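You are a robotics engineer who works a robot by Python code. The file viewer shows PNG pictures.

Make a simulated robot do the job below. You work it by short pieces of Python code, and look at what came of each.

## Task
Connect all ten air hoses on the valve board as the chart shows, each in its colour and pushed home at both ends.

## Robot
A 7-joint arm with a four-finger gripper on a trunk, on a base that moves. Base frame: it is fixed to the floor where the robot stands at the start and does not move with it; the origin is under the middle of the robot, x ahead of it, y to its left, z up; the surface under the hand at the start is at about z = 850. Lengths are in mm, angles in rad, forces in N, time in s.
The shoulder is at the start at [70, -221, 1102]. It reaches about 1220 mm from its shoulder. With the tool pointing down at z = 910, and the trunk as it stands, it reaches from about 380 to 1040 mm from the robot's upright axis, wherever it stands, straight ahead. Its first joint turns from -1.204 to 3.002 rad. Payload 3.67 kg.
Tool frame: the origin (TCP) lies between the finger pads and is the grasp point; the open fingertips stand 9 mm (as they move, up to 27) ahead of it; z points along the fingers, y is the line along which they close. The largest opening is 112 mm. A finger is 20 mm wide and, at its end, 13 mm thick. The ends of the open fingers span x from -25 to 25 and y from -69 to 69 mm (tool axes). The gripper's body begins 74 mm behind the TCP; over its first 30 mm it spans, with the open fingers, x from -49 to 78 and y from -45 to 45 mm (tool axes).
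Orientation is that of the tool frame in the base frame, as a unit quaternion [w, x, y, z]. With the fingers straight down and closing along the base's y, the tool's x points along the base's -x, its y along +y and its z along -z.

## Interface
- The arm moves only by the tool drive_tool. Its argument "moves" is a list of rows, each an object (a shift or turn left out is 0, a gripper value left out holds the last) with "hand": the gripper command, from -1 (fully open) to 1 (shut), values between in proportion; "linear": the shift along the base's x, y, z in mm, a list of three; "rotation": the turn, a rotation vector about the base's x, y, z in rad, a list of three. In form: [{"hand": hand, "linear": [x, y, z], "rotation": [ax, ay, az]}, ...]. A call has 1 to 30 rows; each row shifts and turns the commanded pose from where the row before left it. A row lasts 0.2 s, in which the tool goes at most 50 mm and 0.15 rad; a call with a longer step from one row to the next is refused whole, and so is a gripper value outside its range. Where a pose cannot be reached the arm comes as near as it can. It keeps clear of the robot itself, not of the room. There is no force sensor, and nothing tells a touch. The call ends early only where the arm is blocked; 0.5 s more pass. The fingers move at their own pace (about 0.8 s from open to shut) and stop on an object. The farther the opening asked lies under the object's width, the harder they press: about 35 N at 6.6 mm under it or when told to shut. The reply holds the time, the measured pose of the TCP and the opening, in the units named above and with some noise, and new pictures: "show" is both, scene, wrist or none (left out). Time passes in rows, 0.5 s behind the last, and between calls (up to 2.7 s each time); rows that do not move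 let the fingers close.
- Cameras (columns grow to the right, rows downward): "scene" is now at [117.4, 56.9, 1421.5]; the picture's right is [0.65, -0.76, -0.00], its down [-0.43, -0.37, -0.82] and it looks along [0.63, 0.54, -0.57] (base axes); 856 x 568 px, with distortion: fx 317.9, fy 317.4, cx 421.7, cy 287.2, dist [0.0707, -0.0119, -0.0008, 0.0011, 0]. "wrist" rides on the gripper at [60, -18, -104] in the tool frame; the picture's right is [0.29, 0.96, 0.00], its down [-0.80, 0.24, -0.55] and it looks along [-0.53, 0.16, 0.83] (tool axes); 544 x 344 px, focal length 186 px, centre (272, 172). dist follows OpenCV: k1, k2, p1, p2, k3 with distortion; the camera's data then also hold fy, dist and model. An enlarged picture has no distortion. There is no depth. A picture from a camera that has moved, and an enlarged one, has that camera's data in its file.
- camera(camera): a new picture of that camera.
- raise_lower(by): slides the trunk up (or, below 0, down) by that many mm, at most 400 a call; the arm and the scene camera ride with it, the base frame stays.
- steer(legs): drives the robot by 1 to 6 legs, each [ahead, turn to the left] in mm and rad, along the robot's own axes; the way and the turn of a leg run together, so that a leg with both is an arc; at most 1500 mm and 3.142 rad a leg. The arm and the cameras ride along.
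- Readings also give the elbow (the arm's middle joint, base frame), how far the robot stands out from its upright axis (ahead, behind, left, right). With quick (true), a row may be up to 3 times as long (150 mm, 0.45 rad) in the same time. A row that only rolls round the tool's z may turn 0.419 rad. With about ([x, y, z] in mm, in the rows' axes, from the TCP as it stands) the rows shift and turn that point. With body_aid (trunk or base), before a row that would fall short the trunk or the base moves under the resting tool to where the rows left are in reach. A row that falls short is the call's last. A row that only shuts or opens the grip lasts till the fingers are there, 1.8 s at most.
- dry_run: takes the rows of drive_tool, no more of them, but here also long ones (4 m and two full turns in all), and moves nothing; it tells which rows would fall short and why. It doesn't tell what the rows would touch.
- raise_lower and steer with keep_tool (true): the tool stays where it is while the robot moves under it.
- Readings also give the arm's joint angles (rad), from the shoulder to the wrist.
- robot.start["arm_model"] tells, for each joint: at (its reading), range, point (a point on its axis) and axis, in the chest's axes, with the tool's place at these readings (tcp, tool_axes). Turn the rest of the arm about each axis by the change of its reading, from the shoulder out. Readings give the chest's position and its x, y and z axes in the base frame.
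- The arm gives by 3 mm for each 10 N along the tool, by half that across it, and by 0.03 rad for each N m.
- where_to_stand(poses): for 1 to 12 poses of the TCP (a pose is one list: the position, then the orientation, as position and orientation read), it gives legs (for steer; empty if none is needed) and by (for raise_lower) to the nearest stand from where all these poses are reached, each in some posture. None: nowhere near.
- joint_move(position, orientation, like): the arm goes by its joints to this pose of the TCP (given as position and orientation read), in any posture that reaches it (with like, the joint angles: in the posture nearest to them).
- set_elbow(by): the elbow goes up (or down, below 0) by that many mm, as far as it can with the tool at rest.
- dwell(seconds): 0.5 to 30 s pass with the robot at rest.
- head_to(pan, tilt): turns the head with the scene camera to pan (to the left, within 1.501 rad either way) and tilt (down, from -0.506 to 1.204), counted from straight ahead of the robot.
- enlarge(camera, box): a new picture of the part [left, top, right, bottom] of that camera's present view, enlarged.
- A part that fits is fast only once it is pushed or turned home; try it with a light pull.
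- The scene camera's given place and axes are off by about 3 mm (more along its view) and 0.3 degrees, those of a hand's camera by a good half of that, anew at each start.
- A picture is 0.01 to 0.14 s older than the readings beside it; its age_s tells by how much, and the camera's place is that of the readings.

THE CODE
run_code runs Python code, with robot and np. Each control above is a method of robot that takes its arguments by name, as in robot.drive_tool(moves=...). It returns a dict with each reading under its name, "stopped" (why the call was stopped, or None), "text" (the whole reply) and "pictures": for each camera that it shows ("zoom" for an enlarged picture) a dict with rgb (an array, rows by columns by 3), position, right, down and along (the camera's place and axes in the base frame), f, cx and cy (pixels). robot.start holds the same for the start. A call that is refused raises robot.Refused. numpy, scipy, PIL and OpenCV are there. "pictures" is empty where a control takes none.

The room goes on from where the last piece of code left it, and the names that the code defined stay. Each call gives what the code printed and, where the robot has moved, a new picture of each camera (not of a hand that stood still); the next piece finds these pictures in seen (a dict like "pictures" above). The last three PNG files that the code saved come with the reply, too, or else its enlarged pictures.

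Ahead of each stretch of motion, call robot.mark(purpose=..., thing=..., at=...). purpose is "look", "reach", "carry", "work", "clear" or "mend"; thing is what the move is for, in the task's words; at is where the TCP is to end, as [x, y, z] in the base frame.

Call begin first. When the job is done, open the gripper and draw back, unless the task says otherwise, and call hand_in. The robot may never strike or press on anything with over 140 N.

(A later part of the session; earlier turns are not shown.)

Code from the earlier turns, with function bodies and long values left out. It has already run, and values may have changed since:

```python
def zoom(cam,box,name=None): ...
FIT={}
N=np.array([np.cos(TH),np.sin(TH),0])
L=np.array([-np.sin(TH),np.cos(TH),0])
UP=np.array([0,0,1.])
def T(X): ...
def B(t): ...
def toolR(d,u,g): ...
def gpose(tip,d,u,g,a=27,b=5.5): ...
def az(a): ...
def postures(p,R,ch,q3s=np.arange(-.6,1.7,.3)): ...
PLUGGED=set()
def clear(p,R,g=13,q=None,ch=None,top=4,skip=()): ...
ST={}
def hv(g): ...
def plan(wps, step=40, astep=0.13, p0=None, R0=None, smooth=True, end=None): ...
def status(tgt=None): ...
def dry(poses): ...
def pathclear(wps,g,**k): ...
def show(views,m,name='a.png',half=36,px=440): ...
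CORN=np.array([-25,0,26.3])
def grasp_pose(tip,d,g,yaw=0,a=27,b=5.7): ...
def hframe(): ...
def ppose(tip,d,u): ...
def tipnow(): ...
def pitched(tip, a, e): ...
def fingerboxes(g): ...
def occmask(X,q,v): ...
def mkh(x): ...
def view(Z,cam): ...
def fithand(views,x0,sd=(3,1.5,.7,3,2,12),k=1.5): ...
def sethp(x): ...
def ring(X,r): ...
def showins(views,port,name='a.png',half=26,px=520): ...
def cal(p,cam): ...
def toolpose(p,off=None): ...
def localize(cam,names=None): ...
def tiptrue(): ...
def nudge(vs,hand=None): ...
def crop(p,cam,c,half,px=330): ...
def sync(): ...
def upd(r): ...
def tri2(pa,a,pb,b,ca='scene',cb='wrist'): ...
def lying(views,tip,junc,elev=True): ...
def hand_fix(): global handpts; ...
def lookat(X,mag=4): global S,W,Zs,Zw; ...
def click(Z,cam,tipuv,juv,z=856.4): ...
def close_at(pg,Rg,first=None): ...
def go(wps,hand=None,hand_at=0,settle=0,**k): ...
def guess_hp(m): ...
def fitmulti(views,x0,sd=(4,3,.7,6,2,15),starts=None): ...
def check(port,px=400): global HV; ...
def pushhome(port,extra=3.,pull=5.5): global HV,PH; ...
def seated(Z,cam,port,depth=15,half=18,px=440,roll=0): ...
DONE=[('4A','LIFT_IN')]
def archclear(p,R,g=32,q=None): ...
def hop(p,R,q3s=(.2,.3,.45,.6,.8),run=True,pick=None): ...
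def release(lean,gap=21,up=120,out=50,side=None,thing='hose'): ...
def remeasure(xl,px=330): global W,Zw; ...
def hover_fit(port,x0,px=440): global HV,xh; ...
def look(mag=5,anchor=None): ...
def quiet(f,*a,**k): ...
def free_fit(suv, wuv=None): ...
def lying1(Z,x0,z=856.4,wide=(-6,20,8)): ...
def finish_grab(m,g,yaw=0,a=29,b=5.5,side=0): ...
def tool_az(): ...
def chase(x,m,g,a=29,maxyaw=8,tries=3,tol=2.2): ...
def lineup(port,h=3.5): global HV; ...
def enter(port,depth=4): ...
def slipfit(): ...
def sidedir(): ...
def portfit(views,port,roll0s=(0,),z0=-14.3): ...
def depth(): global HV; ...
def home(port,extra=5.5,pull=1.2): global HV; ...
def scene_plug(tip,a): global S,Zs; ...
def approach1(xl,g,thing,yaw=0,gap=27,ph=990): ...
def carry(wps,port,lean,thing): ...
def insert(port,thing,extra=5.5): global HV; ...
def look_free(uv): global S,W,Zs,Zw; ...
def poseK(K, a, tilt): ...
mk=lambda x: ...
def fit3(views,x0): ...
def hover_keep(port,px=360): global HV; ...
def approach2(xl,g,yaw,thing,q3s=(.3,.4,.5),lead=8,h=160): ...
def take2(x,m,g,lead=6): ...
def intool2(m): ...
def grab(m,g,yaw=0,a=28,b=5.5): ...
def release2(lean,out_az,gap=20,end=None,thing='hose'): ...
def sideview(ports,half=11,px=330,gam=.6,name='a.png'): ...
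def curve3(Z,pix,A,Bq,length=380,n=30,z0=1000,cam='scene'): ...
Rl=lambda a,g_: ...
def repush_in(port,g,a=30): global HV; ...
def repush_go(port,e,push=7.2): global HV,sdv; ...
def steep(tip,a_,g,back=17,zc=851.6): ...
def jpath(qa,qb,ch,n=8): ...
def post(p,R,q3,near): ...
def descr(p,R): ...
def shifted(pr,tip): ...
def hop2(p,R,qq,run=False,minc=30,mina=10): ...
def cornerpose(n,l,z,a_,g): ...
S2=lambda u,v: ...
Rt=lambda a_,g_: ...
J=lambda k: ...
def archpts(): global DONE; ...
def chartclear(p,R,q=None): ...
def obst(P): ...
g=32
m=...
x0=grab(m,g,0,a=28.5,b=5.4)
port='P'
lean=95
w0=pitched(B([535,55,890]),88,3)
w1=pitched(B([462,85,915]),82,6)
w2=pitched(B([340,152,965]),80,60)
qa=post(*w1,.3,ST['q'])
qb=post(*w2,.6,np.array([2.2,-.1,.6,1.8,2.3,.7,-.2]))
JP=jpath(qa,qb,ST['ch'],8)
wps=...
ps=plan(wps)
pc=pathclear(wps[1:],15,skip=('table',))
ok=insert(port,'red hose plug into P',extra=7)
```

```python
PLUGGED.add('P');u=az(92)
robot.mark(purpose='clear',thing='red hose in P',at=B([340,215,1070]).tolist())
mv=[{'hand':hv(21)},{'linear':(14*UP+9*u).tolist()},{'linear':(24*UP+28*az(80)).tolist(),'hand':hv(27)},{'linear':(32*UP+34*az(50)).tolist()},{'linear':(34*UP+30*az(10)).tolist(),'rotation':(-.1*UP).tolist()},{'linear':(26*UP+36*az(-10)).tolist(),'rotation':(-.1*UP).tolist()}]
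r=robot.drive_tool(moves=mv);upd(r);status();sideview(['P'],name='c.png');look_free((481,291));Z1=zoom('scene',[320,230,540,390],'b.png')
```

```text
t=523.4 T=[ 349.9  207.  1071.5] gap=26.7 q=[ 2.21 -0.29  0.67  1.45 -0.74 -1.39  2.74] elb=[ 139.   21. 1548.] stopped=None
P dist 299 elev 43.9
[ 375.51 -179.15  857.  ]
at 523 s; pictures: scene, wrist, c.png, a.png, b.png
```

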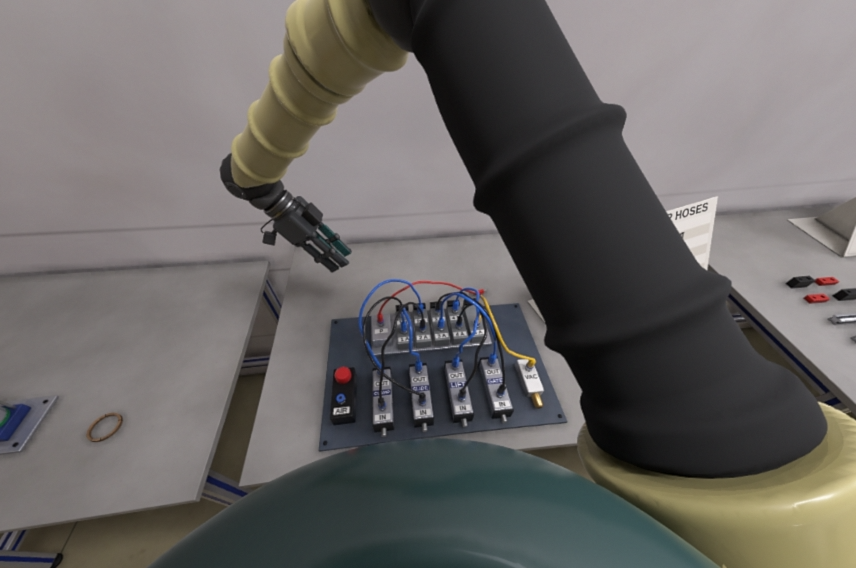

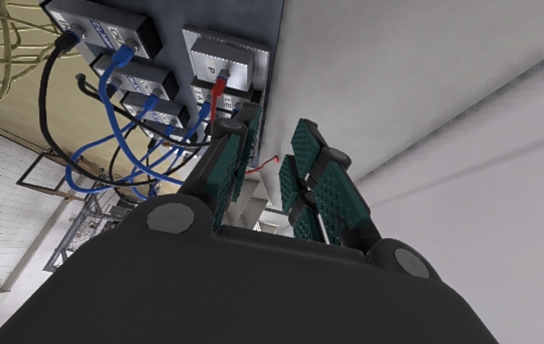

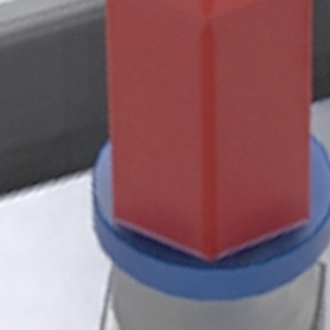

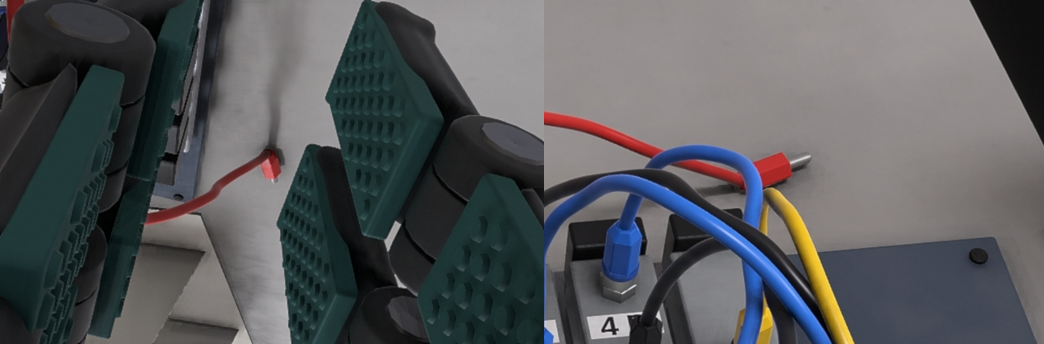

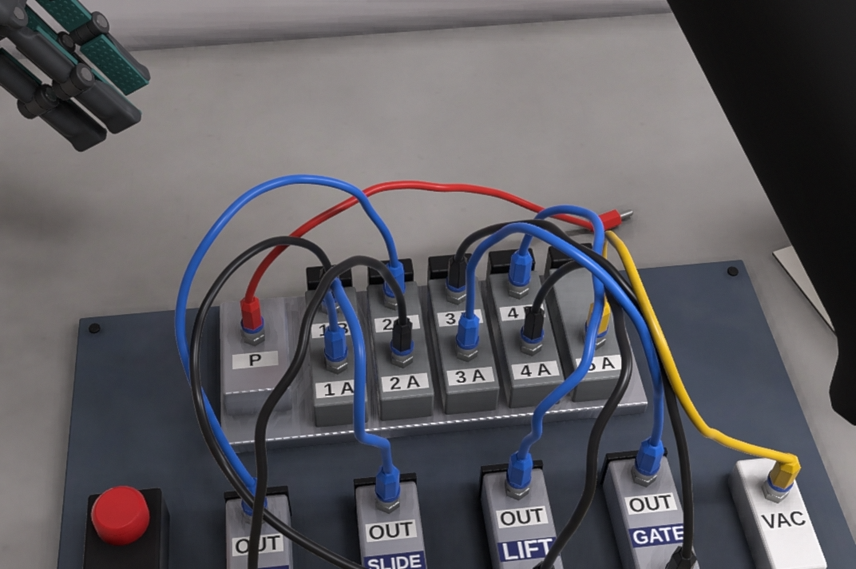

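```python
xf=free_fit([(810,158),(748,178)],[(275,181),(269,153)]);xl=[xf[0],xf[1],xf[3]]
EXTRA=[]
for g in (36,42):
    for yaw in (0,-6,-12):
        pg,Rg=grasp_pose(B([xl[0],xl[1],856.5]),az(xl[2]),g,yaw,a=29,b=5.3)
        print(g,yaw,T(pg-221.5*Rg[:,2]).round(),clear(pg,Rg,27,top=2,skip=('table',)),[(q.round(2).tolist(),round(m_,2),archclear(pg,Rg,28,q)) for q,m_,e in postures(pg,Rg,ST['ch'],(.2,.4)) if q[4]>0])
for g in (36,42):
  for lean in (90,105,120,135):
    p,R=gpose(FIT['AIR']-15*UP,-UP,az(lean),g,28.5,4);print(g,lean,clear(p,R,15,top=3),[(q.round(2).tolist(),round(m_,2)) for q,m_,e in postures(p,R,ST['ch'],(1.05,)) if q[4]>0])
```

```text
[ 381.   -198.37  856.57] 0.7 [ 371.25 -164.38  854.55] 1.0
plug [ 381.39 -196.94  852.24  -76.44   -0.58   51.63] 122.5
36 0 [ 331.   12. 1017.] [(-4.3, 'body', 'sol'), (3.6, 'knuck', 'sol')] [([2.03, -0.14, 0.2, 1.8, 1.67, 1.07, 2.88], np.float64(0.12), 4), ([1.96, 0.08, 0.4, 1.8, 1.49, 1.31, 2.88], np.float64(0.12), 4)]
36 -6 [ 350.   15. 1017.] [(2.9, 'body', 'sol'), (11.3, 'knuck', 'sol')] [([2.02, -0.14, 0.2, 1.75, 1.78, 1.1, 2.85], np.float64(0.15), 22), ([1.95, 0.07, 0.4, 1.75, 1.58, 1.33, 2.88], np.float64(0.12), 22)]
36 -12 [ 370.   17. 1017.] [(12.1, 'body', 'sol'), (19.4, 'knuck', 'sol')] [([2.0, -0.14, 0.2, 1.7, 1.88, 1.13, 2.84], np.float64(0.17), 36), ([1.94, 0.06, 0.4, 1.7, 1.68, 1.36, 2.89], np.float64(0.12), 39)]
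42 0 [ 335.   -6. 1036.] [(2.4, 'body', 'sol'), (7.1, 'knuck', 'sol')] [([2.06, -0.1, 0.2, 1.82, 1.68, 0.97, 2.84], np.float64(0.16), 20), ([1.99, 0.12, 0.4, 1.82, 1.5, 1.22, 2.84], np.float64(0.16), 20)]
42 -6 [ 353.   -3. 1036.] [(5.1, 'body', 'sol'), (13.2, 'knuck', 'sol')] [([2.05, -0.11, 0.2, 1.77, 1.79, 1.0, 2.82], np.float64(0.18), 33), ([1.98, 0.11, 0.4, 1.77, 1.6, 1.24, 2.85], np.float64(0.15), 33)]
42 -12 [ 370.   -1. 1036.] [(12.7, 'body', 'sol'), (19.9, 'knuck', 'sol')] [([2.03, -0.1, 0.2, 1.73, 1.89, 1.04, 2.81], np.float64(0.19), 48), ([1.97, 0.1, 0.4, 1.73, 1.69, 1.26, 2.86], np.float64(0.14), 48)]
36 90 [(5.0, 'A', 'AIR'), (8.7, 'Bf', 'air'), (12.8, 'Bf', 'AIR')] [([1.84, -0.23, 1.05, 1.9, 1.92, 1.52, 0.36], np.float64(0.17))]
36 105 [(4.9, 'Bf', 'air'), (5.0, 'A', 'AIR'), (12.8, 'Bf', 'AIR')] [([1.87, -0.27, 1.05, 1.97, 1.8, 1.52, 0.23], np.float64(0.13))]
36 120 [(3.2, 'Bf', 'air'), (5.0, 'A', 'AIR'), (12.8, 'Bf', 'AIR')] [([1.89, -0.29, 1.05, 2.05, 1.67, 1.52, 0.11], np.float64(0.11))]
36 135 [(3.2, 'Bf', 'air'), (5.0, 'A', 'AIR'), (12.8, 'Bf', 'AIR')] [([1.9, -0.29, 1.05, 2.14, 1.52, 1.52, -0.01], np.float64(0.11))]
42 90 [(3.4, 'A', 'AIR'), (4.0, 'Bf', 'air'), (11.0, 'Bf', 'AIR')] [([1.79, -0.26, 1.05, 1.85, 1.93, 1.64, 0.36], np.float64(0.14))]
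42 105 [(0.5, 'Bf', 'air'), (3.4, 'A', 'AIR'), (11.0, 'Bf', 'AIR')] [([1.81, -0.3, 1.05, 1.92, 1.8, 1.65, 0.24], np.float64(0.11))]
42 120 [(-0.8, 'Bf', 'air'), (3.4, 'A', 'AIR'), (11.0, 'Bf', 'AIR')] [([1.83, -0.32, 1.05, 2.01, 1.66, 1.65, 0.13], np.float64(0.08))]
42 135 [(-0.8, 'Bf', 'air'), (3.4, 'A', 'AIR'), (11.0, 'Bf', 'AIR')] [([1.83, -0.32, 1.05, 2.11, 1.49, 1.66, 0.02], np.float64(0.08))]
at 523 s; pictures: b.png
```

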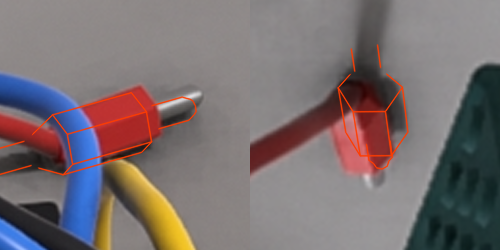

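```python
xl=[381.3,-198.5,-73];g=36;yaw=-14;d=az(-78)
EXTRA=[B(p) for p in [(262,110,985),(285,70,1015),(315,15,1010),(345,-60,960),(362,-120,900)]]
pg,Rg=grasp_pose(B([xl[0],xl[1],856.5]),az(xl[2]),g,yaw,a=29,b=5.3);print(clear(pg,Rg,27,top=2,skip=('table',)),clear(pg+14*d,Rg,27,top=2,skip=('table',)))
for h,dn in ((140,20),(170,0)):
    pa=pg+h*UP+30*d+dn*N;qq=post(pa,Rg,.3,np.array([2.2,0,.3,1.8,1.9,1.0,2.7]));hop2(pa,Rg,qq)
```

```text
[(8.1, 'body', 'sol'), (15.6, 'knuck', 'sol')] [(11.0, 'body', 'sol'), (18.5, 'knuck', 'sol')]
hop to [2.2  0.03 0.3  1.77 1.81 1.27 2.69] clear (43.0, 'Bf', 'wall') arch [105, 114, 139, 163, 170, 176, 175, 167, 157, 147, 138, 120, 106, 99, 95] [[348.0, 207.0, 1071.0], [338.0, 259.0, 1028.0], [374.0, 300.0, 1021.0], [450.0, 291.0, 1030.0], [528.0, 210.0, 1035.0], [558.0, 71.0, 1028.0], [511.0, -81.0, 1019.0], [399.0, -194.0, 1027.0]]
hop to [2.27 0.03 0.3  1.84 1.83 1.27 2.69] clear (57.4, 'Bf', 'wall') arch [105, 114, 137, 160, 167, 172, 171, 166, 159, 151, 143, 126, 116, 111, 103] [[348.0, 207.0, 1071.0], [336.0, 257.0, 1031.0], [369.0, 298.0, 1028.0], [441.0, 288.0, 1041.0], [516.0, 207.0, 1050.0], [543.0, 69.0, 1048.0], [494.0, -82.0, 1044.0], [379.0, -194.0, 1057.0]]
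at 523 s; pictures: none, as the robot has not moved
```

```python
pa=pg+150*UP+30*d+10*N;qq=post(pa,Rg,.3,np.array([2.2,0,.3,1.8,-1.3,-1.2,-.4]));hop2(pa,Rg,qq)
sethp([28.5,4,0,36,0,0])
test=[pitched(B([395,-195,900]),-85,5),pitched(B([435,-100,960]),-62,42),pitched(B([430,40,1000]),-22,66),pitched(B([370,190,1005]),18,78),pitched(B([250,265,990]),48,84),pitched(B([130,245,972]),72,88),ppose(FIT['AIR']+13*UP,-UP,az(86))]
for p,R in test: print(descr(p,R)[0],[(q.round(2).tolist()) for q,m_,e in postures(p,R,ST['ch'],(.3,.6,.9,1.1)) if q[4]<0 and q[1]>-.4])
```

```text
hop to [ 2.23  0.03  0.3   1.81 -1.32 -1.27 -0.44] clear (109.3, 'Bf', '3B') arch [105, 96, 88, 72, 69, 57, 61, 62, 68, 66, 75, 77, 84, 96, 101] [[348.0, 207.0, 1071.0], [369.0, 148.0, 1066.0], [384.0, 88.0, 1061.0], [395.0, 29.0, 1056.0], [401.0, -29.0, 1052.0], [401.0, -86.0, 1047.0], [397.0, -141.0, 1042.0], [389.0, -193.0, 1037.0]]
[395.0, -195.0, 900.0] [[2.08, -0.01, 0.3, 1.75, -1.36, -1.16, -0.37], [1.95, 0.27, 0.6, 1.75, -1.62, -1.49, -0.34], [1.76, 0.45, 0.9, 1.75, -1.83, -1.76, -0.39], [1.63, 0.53, 1.1, 1.75, -1.97, -1.9, -0.44]]
[435.0, -100.0, 960.0] [[2.29, 0.11, 0.3, 1.76, -0.86, -0.67, -1.25], [2.16, 0.38, 0.6, 1.76, -1.25, -0.95, -1.03], [1.97, 0.55, 0.9, 1.76, -1.48, -1.2, -0.98], [1.84, 0.63, 1.1, 1.76, -1.59, -1.34, -0.97]]
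[430.0, 40.0, 1000.0] [[2.25, -0.03, 0.3, 1.51, -0.11, -0.94, -2.46], [2.14, 0.19, 0.6, 1.51, -0.56, -1.03, -2.15], [1.98, 0.36, 0.9, 1.51, -0.89, -1.19, -1.95], [1.86, 0.43, 1.1, 1.51, -1.06, -1.31, -1.86]]
[370.0, 190.0, 1005.0] [[2.2, -0.37, 0.3, 1.3, -3.12, 1.27, 0.14], [2.1, -0.16, 0.6, 1.3, -0.36, -1.31, -2.75], [1.95, 0.01, 0.9, 1.3, -0.7, -1.43, -2.54], [1.83, 0.08, 1.1, 1.3, -0.9, -1.54, -2.43]]
[250.0, 265.0, 990.0] [[2.01, -0.21, 0.9, 1.42, -0.7, -1.46, -2.8], [1.86, -0.12, 1.1, 1.42, -0.92, -1.6, -2.66]]
[130.0, 245.0, 972.0] [[2.16, -0.34, 0.9, 1.72, -0.74, -1.33, -2.94], [1.92, -0.19, 1.1, 1.72, -1.01, -1.56, -2.75]]
[75.0, 205.0, 928.0] [[2.17, -0.39, 0.9, 1.9, -0.89, -1.23, -2.94], [1.85, -0.19, 1.1, 1.9, -1.18, -1.57, -2.74]]
at 523 s; pictures: none, as the robot has not moved
```

```python
robot.mark(purpose='reach',thing='free plug of the red hose',at=pg.tolist())
if hop2(pa,Rg,qq,run=True):
    x,m=remeasure(xl,300);xl=[x[0],x[1],x[2]]
    pg,Rg2=grasp_pose(m[0],m[1],g,-87-x[2],a=29,b=5.3);d=az(-80)
    wps=[(pg+60*UP+25*d+4*N,Rg2),(pg+11*UP+15*d,Rg2,20)];print(pathclear(wps,27,skip=('table',)))
    t=dry(plan(wps));print(t)
    if 'every row' in t and abs(x[2]+73)<10: go(wps,settle=1);x,m=remeasure(xl,330);print(tool_az(),intool2(m))
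```

```text
hop to [ 2.23  0.03  0.3   1.81 -1.32 -1.27 -0.44] clear (109.3, 'Bf', '3B') arch [105, 96, 88, 72, 69, 57, 61, 62, 68, 66, 75, 77, 84, 96, 101] [[348.0, 207.0, 1071.0], [369.0, 148.0, 1066.0], [384.0, 88.0, 1061.0], [395.0, 29.0, 1056.0], [401.0, -29.0, 1052.0], [401.0, -86.0, 1047.0], [397.0, -141.0, 1042.0], [389.0, -193.0, 1037.0]]
t=528.8 T=[ 389.5 -192.3 1037. ] gap=26.7 q=[ 2.23  0.02  0.3   1.81 -1.32 -1.26 -0.45] elb=[ 155. -152. 1570.] stopped=None err=[0.75 1.19 0.12] rot=[ 0.18  0.12 -0.02]
lying [ 383.38 -198.3   -70.99   64.04] 62.3
ahead -2.6 side 13.5 corner z 1001.3
(13.0, 'body', 'sol')
every row is in reach
t=530.2 T=[ 376.4 -180.8  898.9] gap=26.7 q=[ 2.01 -0.05  0.25  1.73 -1.37 -1.19 -0.3 ] elb=[ 208. -118. 1466.] stopped=None err=[ 0.17 -1.69  1.12] rot=[-0.04  0.19 -0.06]
lying [ 384.   -203.73  -72.39    1.62] 63.5
ahead 17.8 side 0.2 corner z 863.2
-87.19948529820924 {'tip': [16.7, -6.6], 'front': [2.2, -2.8], 'rear': [-18.1, 2.6], 'junc': [-23.9, 4.1]}
at 530 s; pictures: scene, wrist, a.png
```

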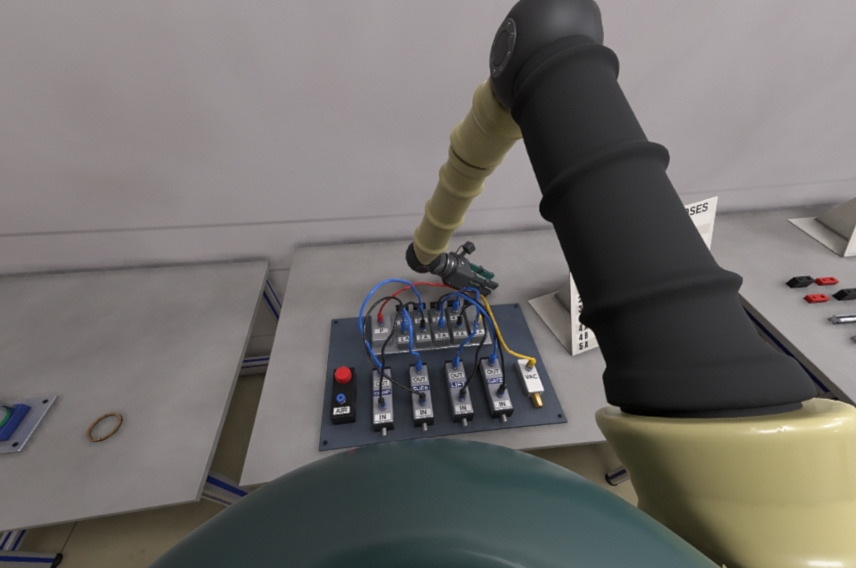

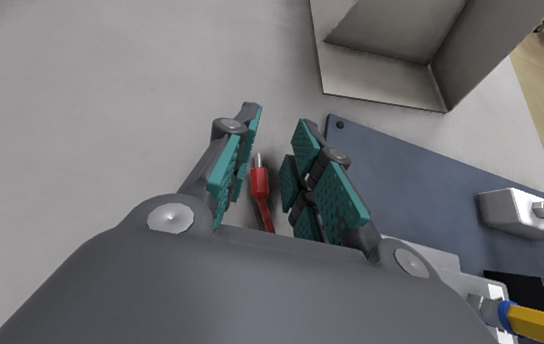

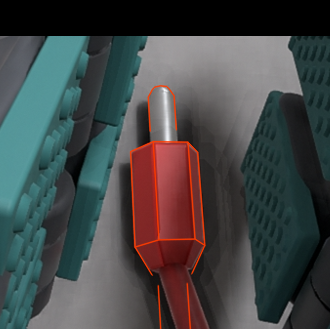

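```python
pg,Rg=grasp_pose(m[0],m[1],g,-12,a=27,b=5.3);print(clear(pg,Rg,27,top=2,skip=('table',)))
go([(pg,Rg,8)],settle=1);x,m=remeasure(x,330);it=intool2(m);print(tool_az(),it)
```

```text
[(6.9, 'body', 'sol'), (15.1, 'knuck', 'sol')]
t=531.3 T=[ 375.5 -169.3  886.6] gap=26.7 q=[ 1.99 -0.07  0.26  1.74 -1.41 -1.18 -0.27] elb=[ 210. -107. 1459.] stopped=None err=[ 0.27  2.12 -0.16] rot=[-0.08 -0.32  0.07]
lying [ 384.61 -201.6   -72.6     2.84] 59.8
ahead 27.0 side -0.3 corner z 850.9
-84.09357114986639 {'tip': [26.4, -5.6], 'front': [11.7, -2.6], 'rear': [-8.9, 1.6], 'junc': [-14.8, 2.8]}
at 531 s; pictures: scene, wrist, a.png
```

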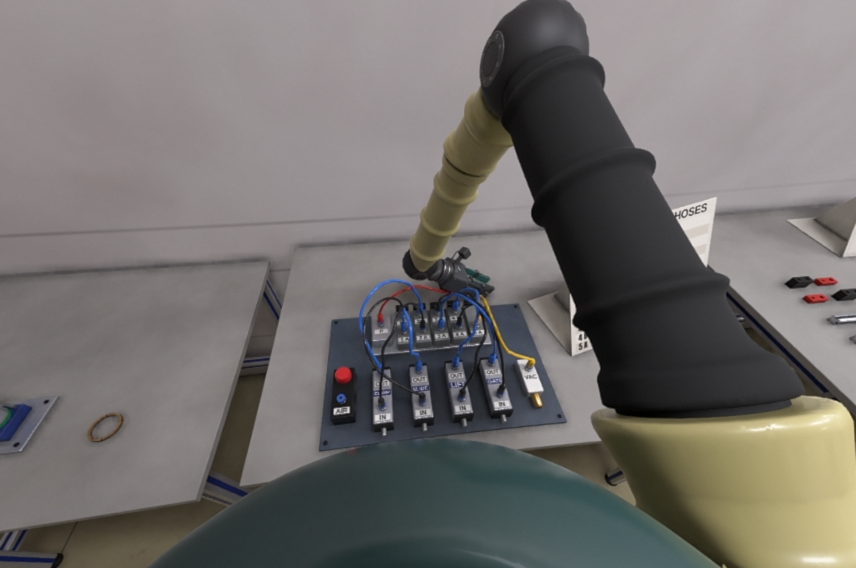

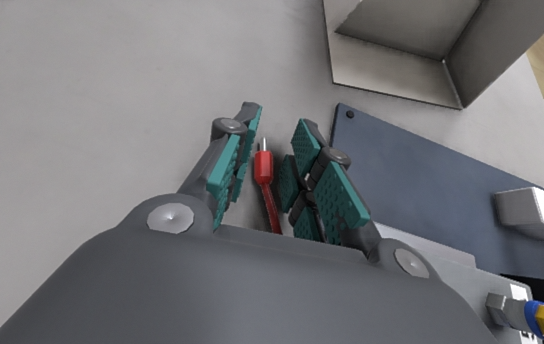

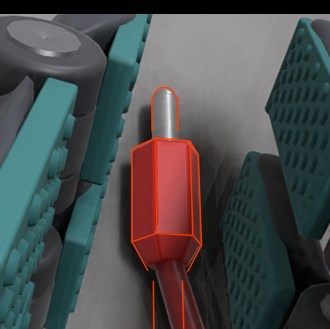

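```python
x0=finish_grab(m,g,tool_az()-x[2],a=28.5);port='AIR';lean=84;EXTRA=[]
wps=[pitched(B([398,-200,895]),-84,4)+(20,),pitched(B([440,-110,965]),-62,40),pitched(B([445,40,1015]),-24,62),pitched(B([390,200,1020]),14,74),pitched(B([260,285,1005]),46,82),pitched(B([125,255,975]),72,88),ppose(FIT[port]+32*UP+4*N+14*L,-UP,az(lean-2)),ppose(FIT[port]+13*UP,-UP,az(lean))+(20,)]
ps=plan(wps);print(len(ps),dry(ps));print([(clear(p,R,15,top=1,skip=('table',))[0],archclear(p,R,15)) for p,R in ps[::2]])
p,R=ppose(FIT[port]-15.5*UP,-UP,az(lean));print(clear(p,R,15),clear(p,R,21))
```

```text
adjust [-0.05  1.47 -0.04]
t=532.0 T=[ 374.7 -170.7  886.3] gap=15.2 q=[ 1.99 -0.07  0.25  1.74 -1.41 -1.18 -0.27] elb=[ 212. -104. 1459.] stopped=None
corner z 850.7
[24.8   4.67  0.   35.45  0.    0.  ]
31 every row is in reach
[((19.6, 'body', 'sol'), 42), ((52.1, 'knuck', 'sol'), 70), ((79.5, 'A', 'sol'), 91), ((102.3, 'A', 'sol'), 120), ((123.2, 'A', 'sol'), 139), ((115.7, 'cam', 'wall'), 148), ((95.8, 'cam', 'wall'), 142), ((88.2, 'cam', 'wall'), 139), ((101.5, 'cam', 'wall'), 139), ((109.7, 'wrist', 'wall'), 151), ((146.9, 'wrist', 'wall'), 146), ((148.7, 'A', 'P'), 143), ((143.8, 'A', 'button'), 130), ((99.3, 'A', 'button'), 102), ((56.8, 'Bf', 'button'), 91), ((23.7, 'Bf', 'AIR'), 80)]
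[(1.9, 'A', 'AIR'), (4.0, 'Bf', 'air'), (12.3, 'Bf', 'AIR'), (13.8, 'A', 'button')] [(3.4, 'A', 'AIR'), (3.5, 'Bf', 'air'), (10.8, 'A', 'button'), (13.4, 'Bf', 'AIR')]
at 532 s; pictures: scene, wrist
```

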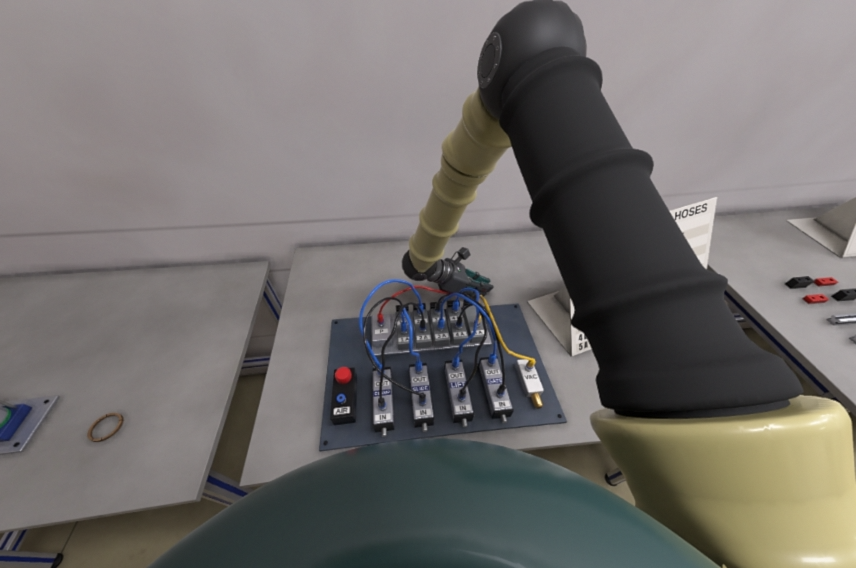

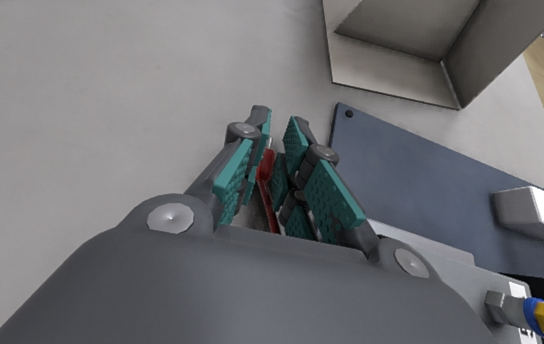

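```python
c=T(ST['p']+ST['R']@CORN+26*az(tool_az()));x,m=remeasure([c[0],c[1],tool_az()],400);print(intool2(m));print(np.array(guess_hp(m)))
```

```text
lying [ 378.03 -206.37  -85.93   -3.27] 24.5
ahead 28.9 side -0.5 corner z 850.7
{'tip': [28.9, 0.3], 'front': [13.9, -0.2], 'rear': [-7.1, -0.8], 'junc': [-13.1, -1.0]}
[28.9   5.68  0.   35.47  0.    0.  ]
at 532 s; pictures: a.png
```

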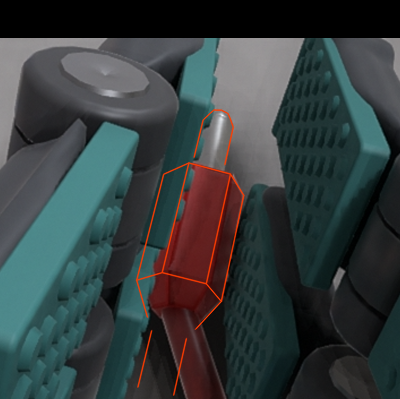

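```python
x0=[28.3,4.7,0,35.5,0,0];sethp(x0)
wps=[pitched(B([396,-203,895]),-84,4)+(20,),pitched(B([440,-110,965]),-62,40),pitched(B([445,40,1015]),-24,62),pitched(B([390,200,1020]),14,74),pitched(B([260,285,1005]),46,82),pitched(B([125,255,975]),72,88),ppose(FIT[port]+32*UP+4*N+14*L,-UP,az(lean-2)),ppose(FIT[port]+13*UP,-UP,az(lean))+(20,)]
if carry(wps,port,lean,'red hose from P to AIR'):
    hover_fit(port,x0);Z1=zoom('scene',[270,260,470,440],'b.png')
```

```text
path (12.2, 'A', 'table') 31 arch [41, 68, 90, 120, 139, 146, 141, 138, 138, 151, 145, 141, 129, 102, 91, 79]
every row is in reach
t=539.5 T=[ 77.7 236.8 962.9] gap=15.2 q=[ 1.87 -0.2   1.09  1.9  -1.15 -1.54 -2.72] elb=[ 215.  -22. 1409.] stopped=None err=[-0.13  1.29 -0.43] rot=[-0.27 -0.2  -0.38]
  fit [29.37  4.57  0.34 32.31  0.4  -1.61] 79.8
  fit [29.55  4.4  -0.07 32.6   1.52  0.96] 78.4
  fit [29.56  4.39 -0.07 32.64  1.54  0.88] 78.4
  fit [29.75  4.12 -0.17 33.29  1.61  6.45] 74.8
tip rel [ 0.15 -0.68 11.43] [ 0.   -0.06 -1.  ]
at 539 s; pictures: scene, wrist, a.png, b.png
```

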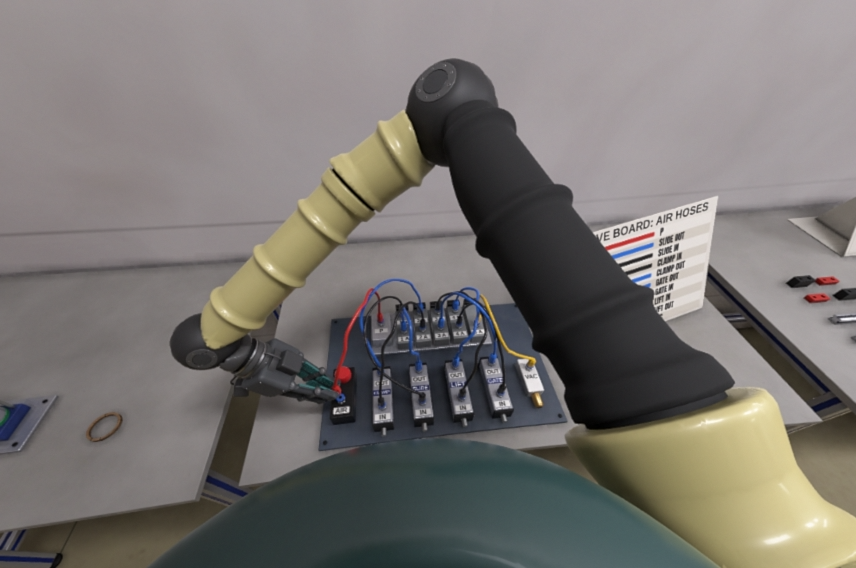

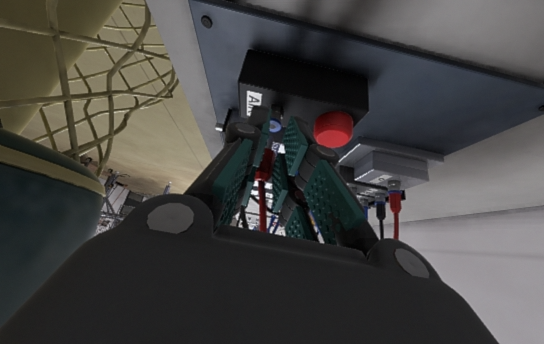

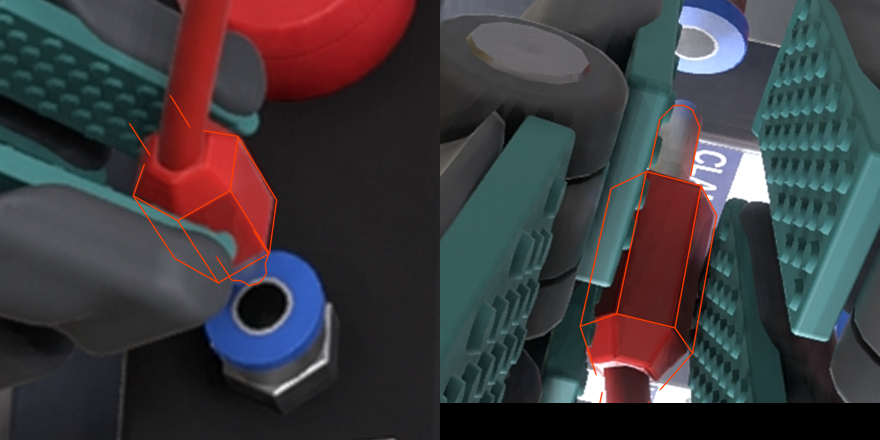

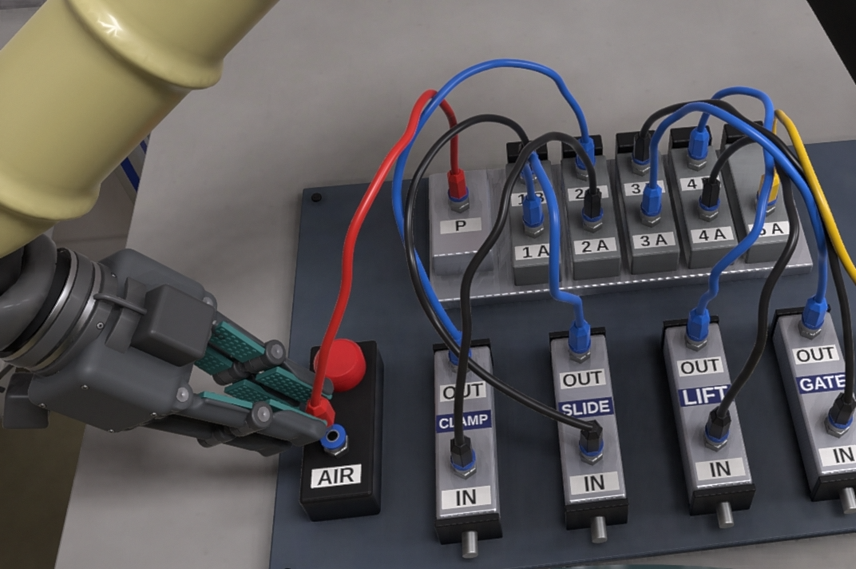

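```python
ok=insert(port,'red hose plug into AIR',extra=7);print(ok,ST['q']);sideview([port,'P','1B','CLAMP_IN'],name='b.png')
```

```text
clear [(6.2, 'A', 'AIR'), (10.4, 'Bf', 'air'), (13.2, 'Bf', 'AIR')]
lined up [-0.71  1.78  3.85]
entered: tip rel [ 1.15 -1.64 -3.79] slip [ 0.49 -0.1  -0.53  1.2   1.48  2.5 ]
False [ 1.85 -0.17  1.08  1.92 -1.18 -1.48 -2.73]
AIR dist 162 elev 32.9
P dist 303 elev 16.1
1B dist 358 elev 13.6
CLAMP_IN dist 240 elev 22.5
at 541 s; pictures: scene, wrist, a.png, b.png
```

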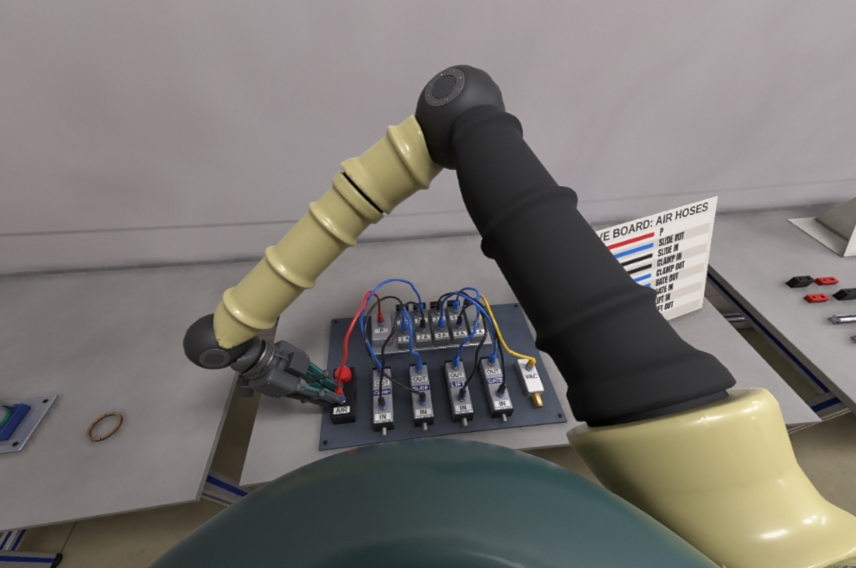

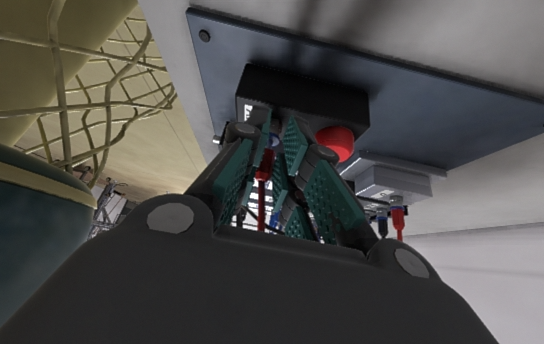

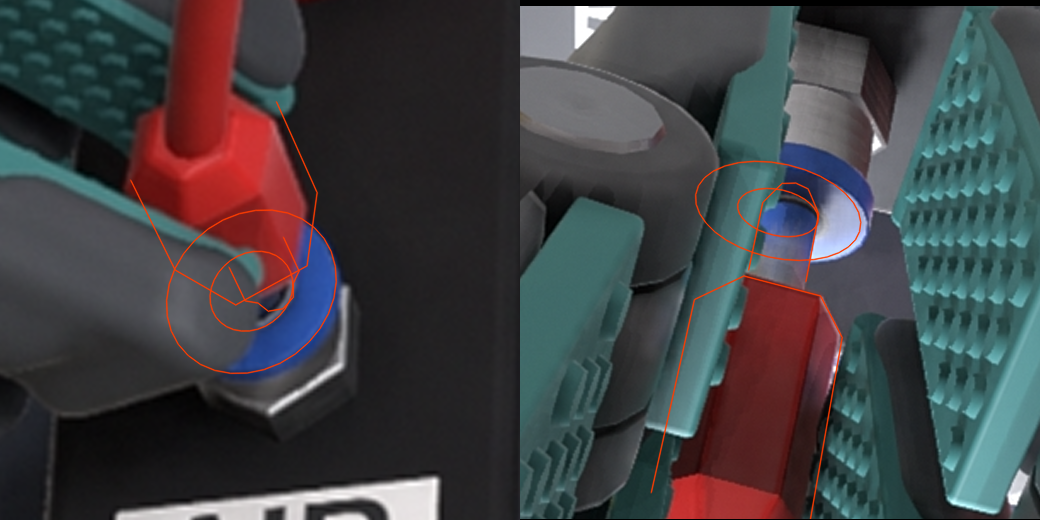

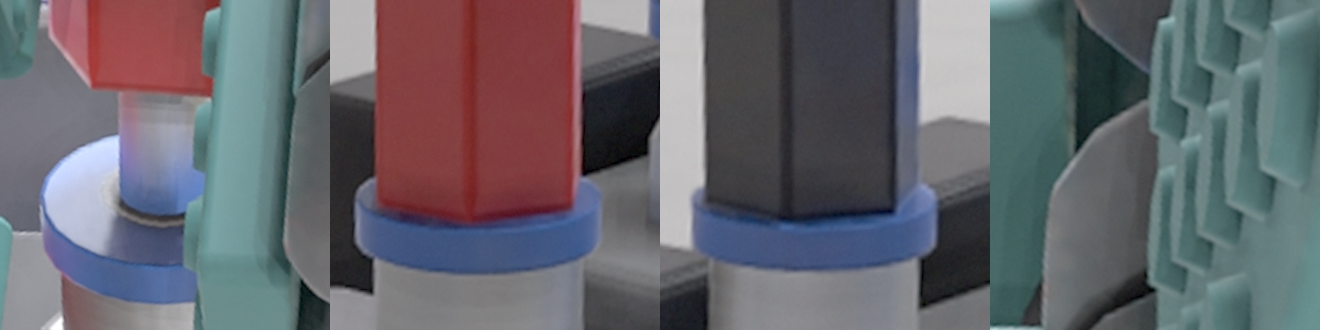

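```python
ok=home(port,7);print(ok,ST['q']);sideview([port,'P','1B'],name='b.png')
```

```text
pushed: tip rel [  0.37  -0.51 -15.37] over 6.6
light pull: tip rel [  0.08  -0.65 -14.89] rose 0.48
True [ 1.84 -0.18  1.07  1.91 -1.19 -1.48 -2.72]
AIR dist 157 elev 29.3
P dist 302 elev 14.0
1B dist 358 elev 11.7
at 543 s; pictures: scene, wrist, a.png, b.png
```

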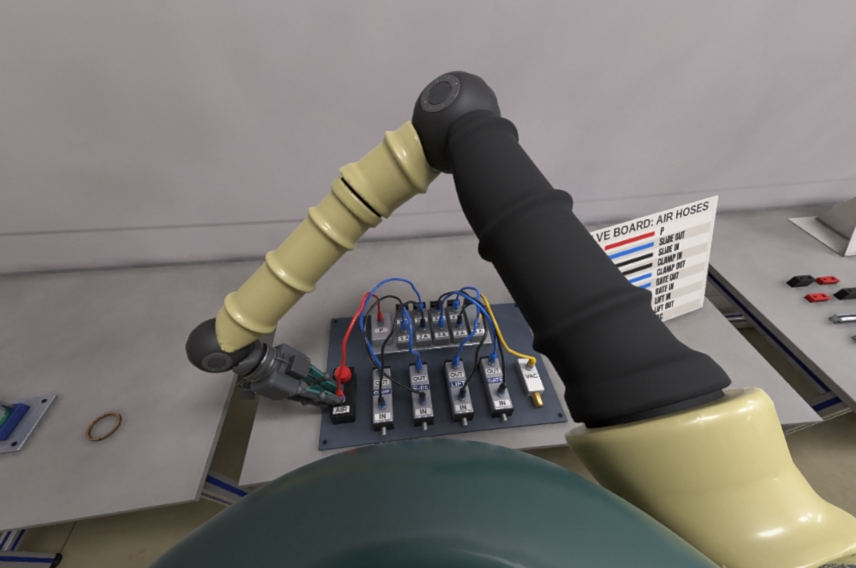

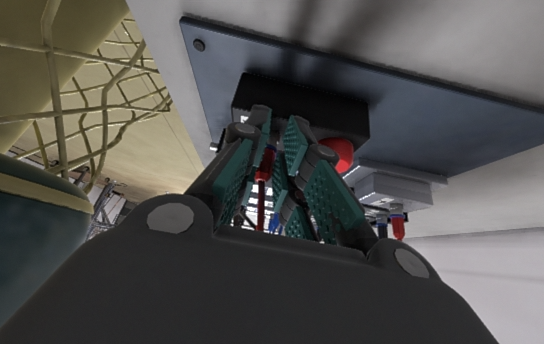

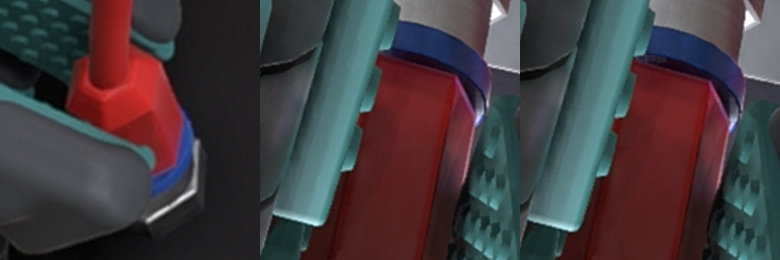

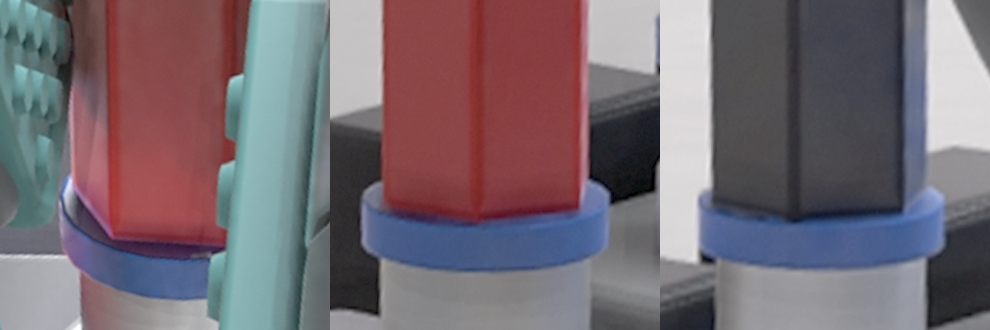

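```python
PLUGGED.add('AIR');DONE.append(('P','AIR'));u=az(92)
robot.mark(purpose='clear',thing='red hose at AIR',at=B([40,330,975]).tolist())
mv=[{'hand':hv(21)},{'linear':(12*UP+12*u).tolist()},{'linear':(10*UP+36*az(105)).tolist()},{'linear':(6*UP+46*az(125)).tolist(),'hand':hv(70)},{'linear':(4*UP+30*az(130)).tolist()},{'linear':[0,0,0]}]
r=robot.drive_tool(moves=mv);upd(r);status()
sideview(['AIR','CLAMP_IN','SLIDE_IN','LIFT_IN','GATE_IN'],px=280,name='a.png');sideview(['CLAMP_OUT','SLIDE_OUT','LIFT_OUT','GATE_OUT','VAC'],px=280,name='b.png');sideview(['1A','2A','3A','4A','5A'],px=280,name='c.png')
```

```text
t=545.2 T=[ 23.9 343.2 970.9] gap=69.6 q=[ 1.76 -0.34  1.22  1.76 -1.16 -1.62 -2.63] elb=[ 203.   53. 1355.] stopped=None
AIR dist 275 elev 23.8
CLAMP_IN dist 351 elev 19.1
SLIDE_IN dist 431 elev 15.4
LIFT_IN dist 513 elev 12.9
GATE_IN dist 596 elev 11.1
CLAMP_OUT dist 366 elev 18.3
SLIDE_OUT dist 444 elev 15.0
LIFT_OUT dist 524 elev 12.6
GATE_OUT dist 605 elev 10.9
VAC dist 686 elev 10.1
1A dist 456 elev 13.5
2A dist 496 elev 12.4
3A dist 537 elev 11.5
4A dist 578 elev 10.6
5A dist 620 elev 9.9
at 545 s; pictures: scene, wrist, a.png, b.png, c.png
```

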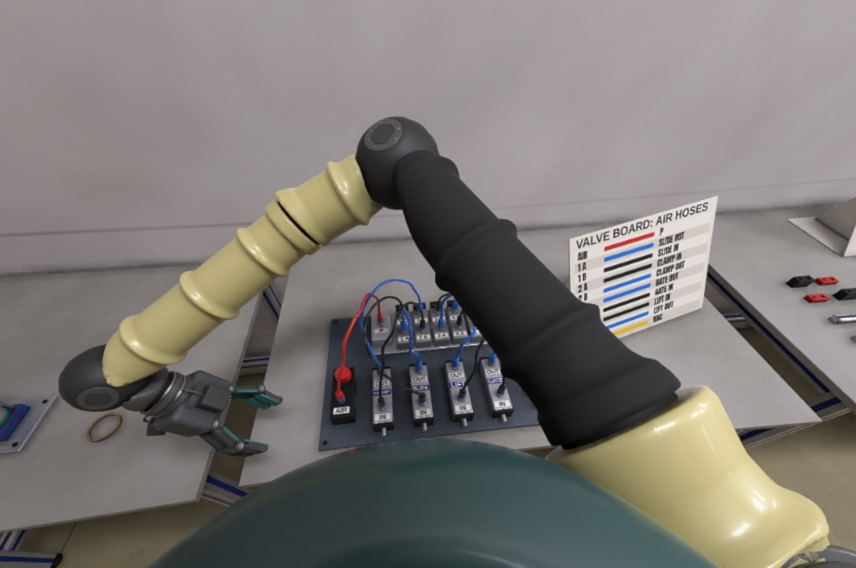

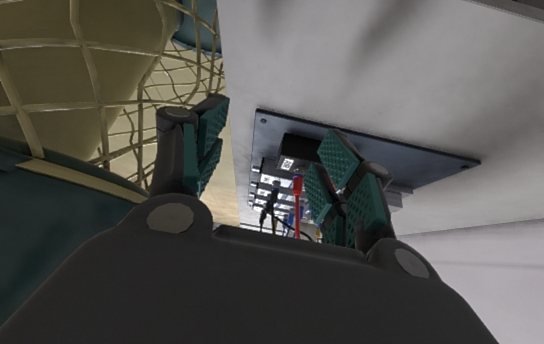

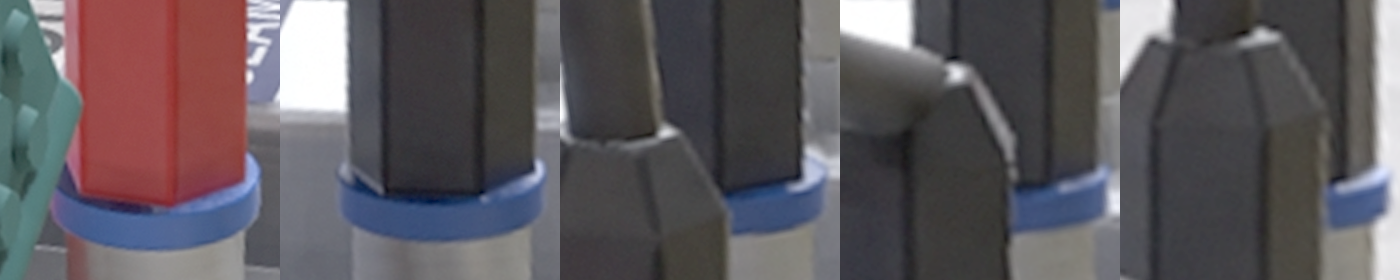

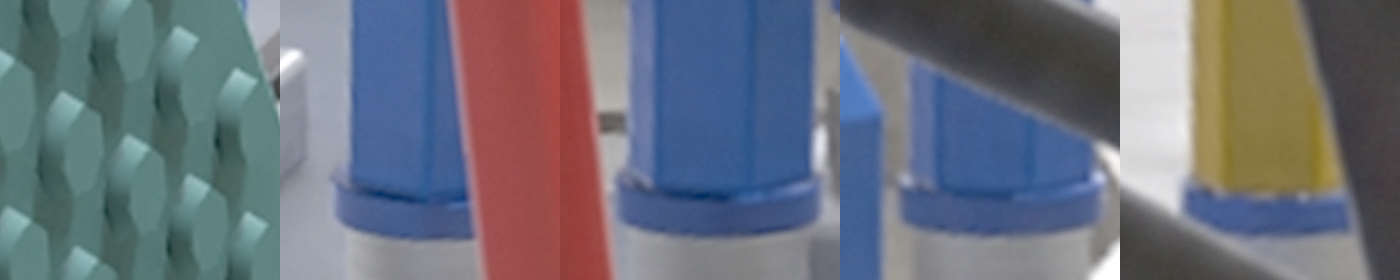

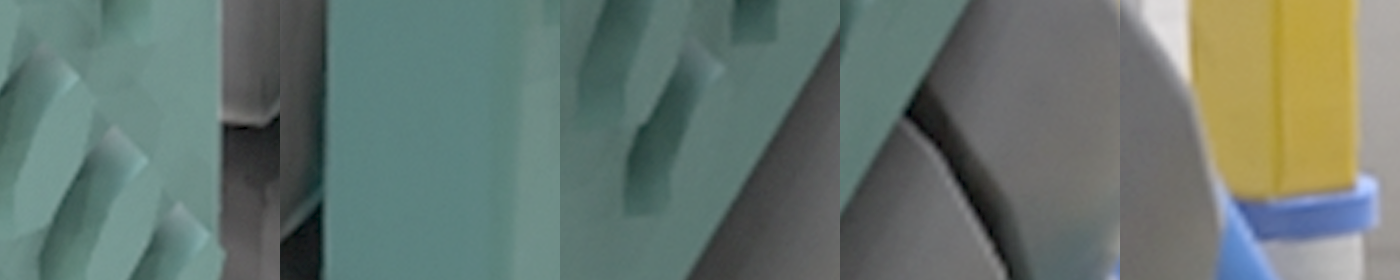

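```python
wps=[(B([70,335,1020]),toolR(-UP,az(88),36)),(B([110,325,1075]),toolR(-UP,az(92),40))]
robot.mark(purpose='clear',thing='valve board, all hoses in',at=wps[-1][0].tolist())
t=dry(plan(wps));print(t)
if 'every row' in t: go(wps,hand=-1,settle=1)
sideview(['1A','2A','3A','4A','5A'],px=280,name='a.png');sideview(['P','1B','2B','3B','4B'],px=280,name='b.png');Z1=zoom('scene',[310,265,570,455],'c.png')
```

```text
every row is in reach
t=546.6 T=[ 107.8  323.3 1075.1] gap=111.6 q=[ 1.9  -0.29  1.28  1.69 -1.12 -1.84 -2.9 ] elb=[ 195.   28. 1424.] stopped=None err=[-2.17 -1.66  0.06] rot=[-0.1  -0.24 -0.04]
1A dist 447 elev 26.0
2A dist 486 elev 23.8
3A dist 526 elev 21.9
4A dist 567 elev 20.2
5A dist 609 elev 18.8
P dist 412 elev 28.4
1B dist 465 elev 24.9
2B dist 503 elev 22.9
3B dist 542 elev 21.2
4B dist 582 elev 19.7
at 547 s; pictures: scene, wrist, a.png, b.png, c.png
```

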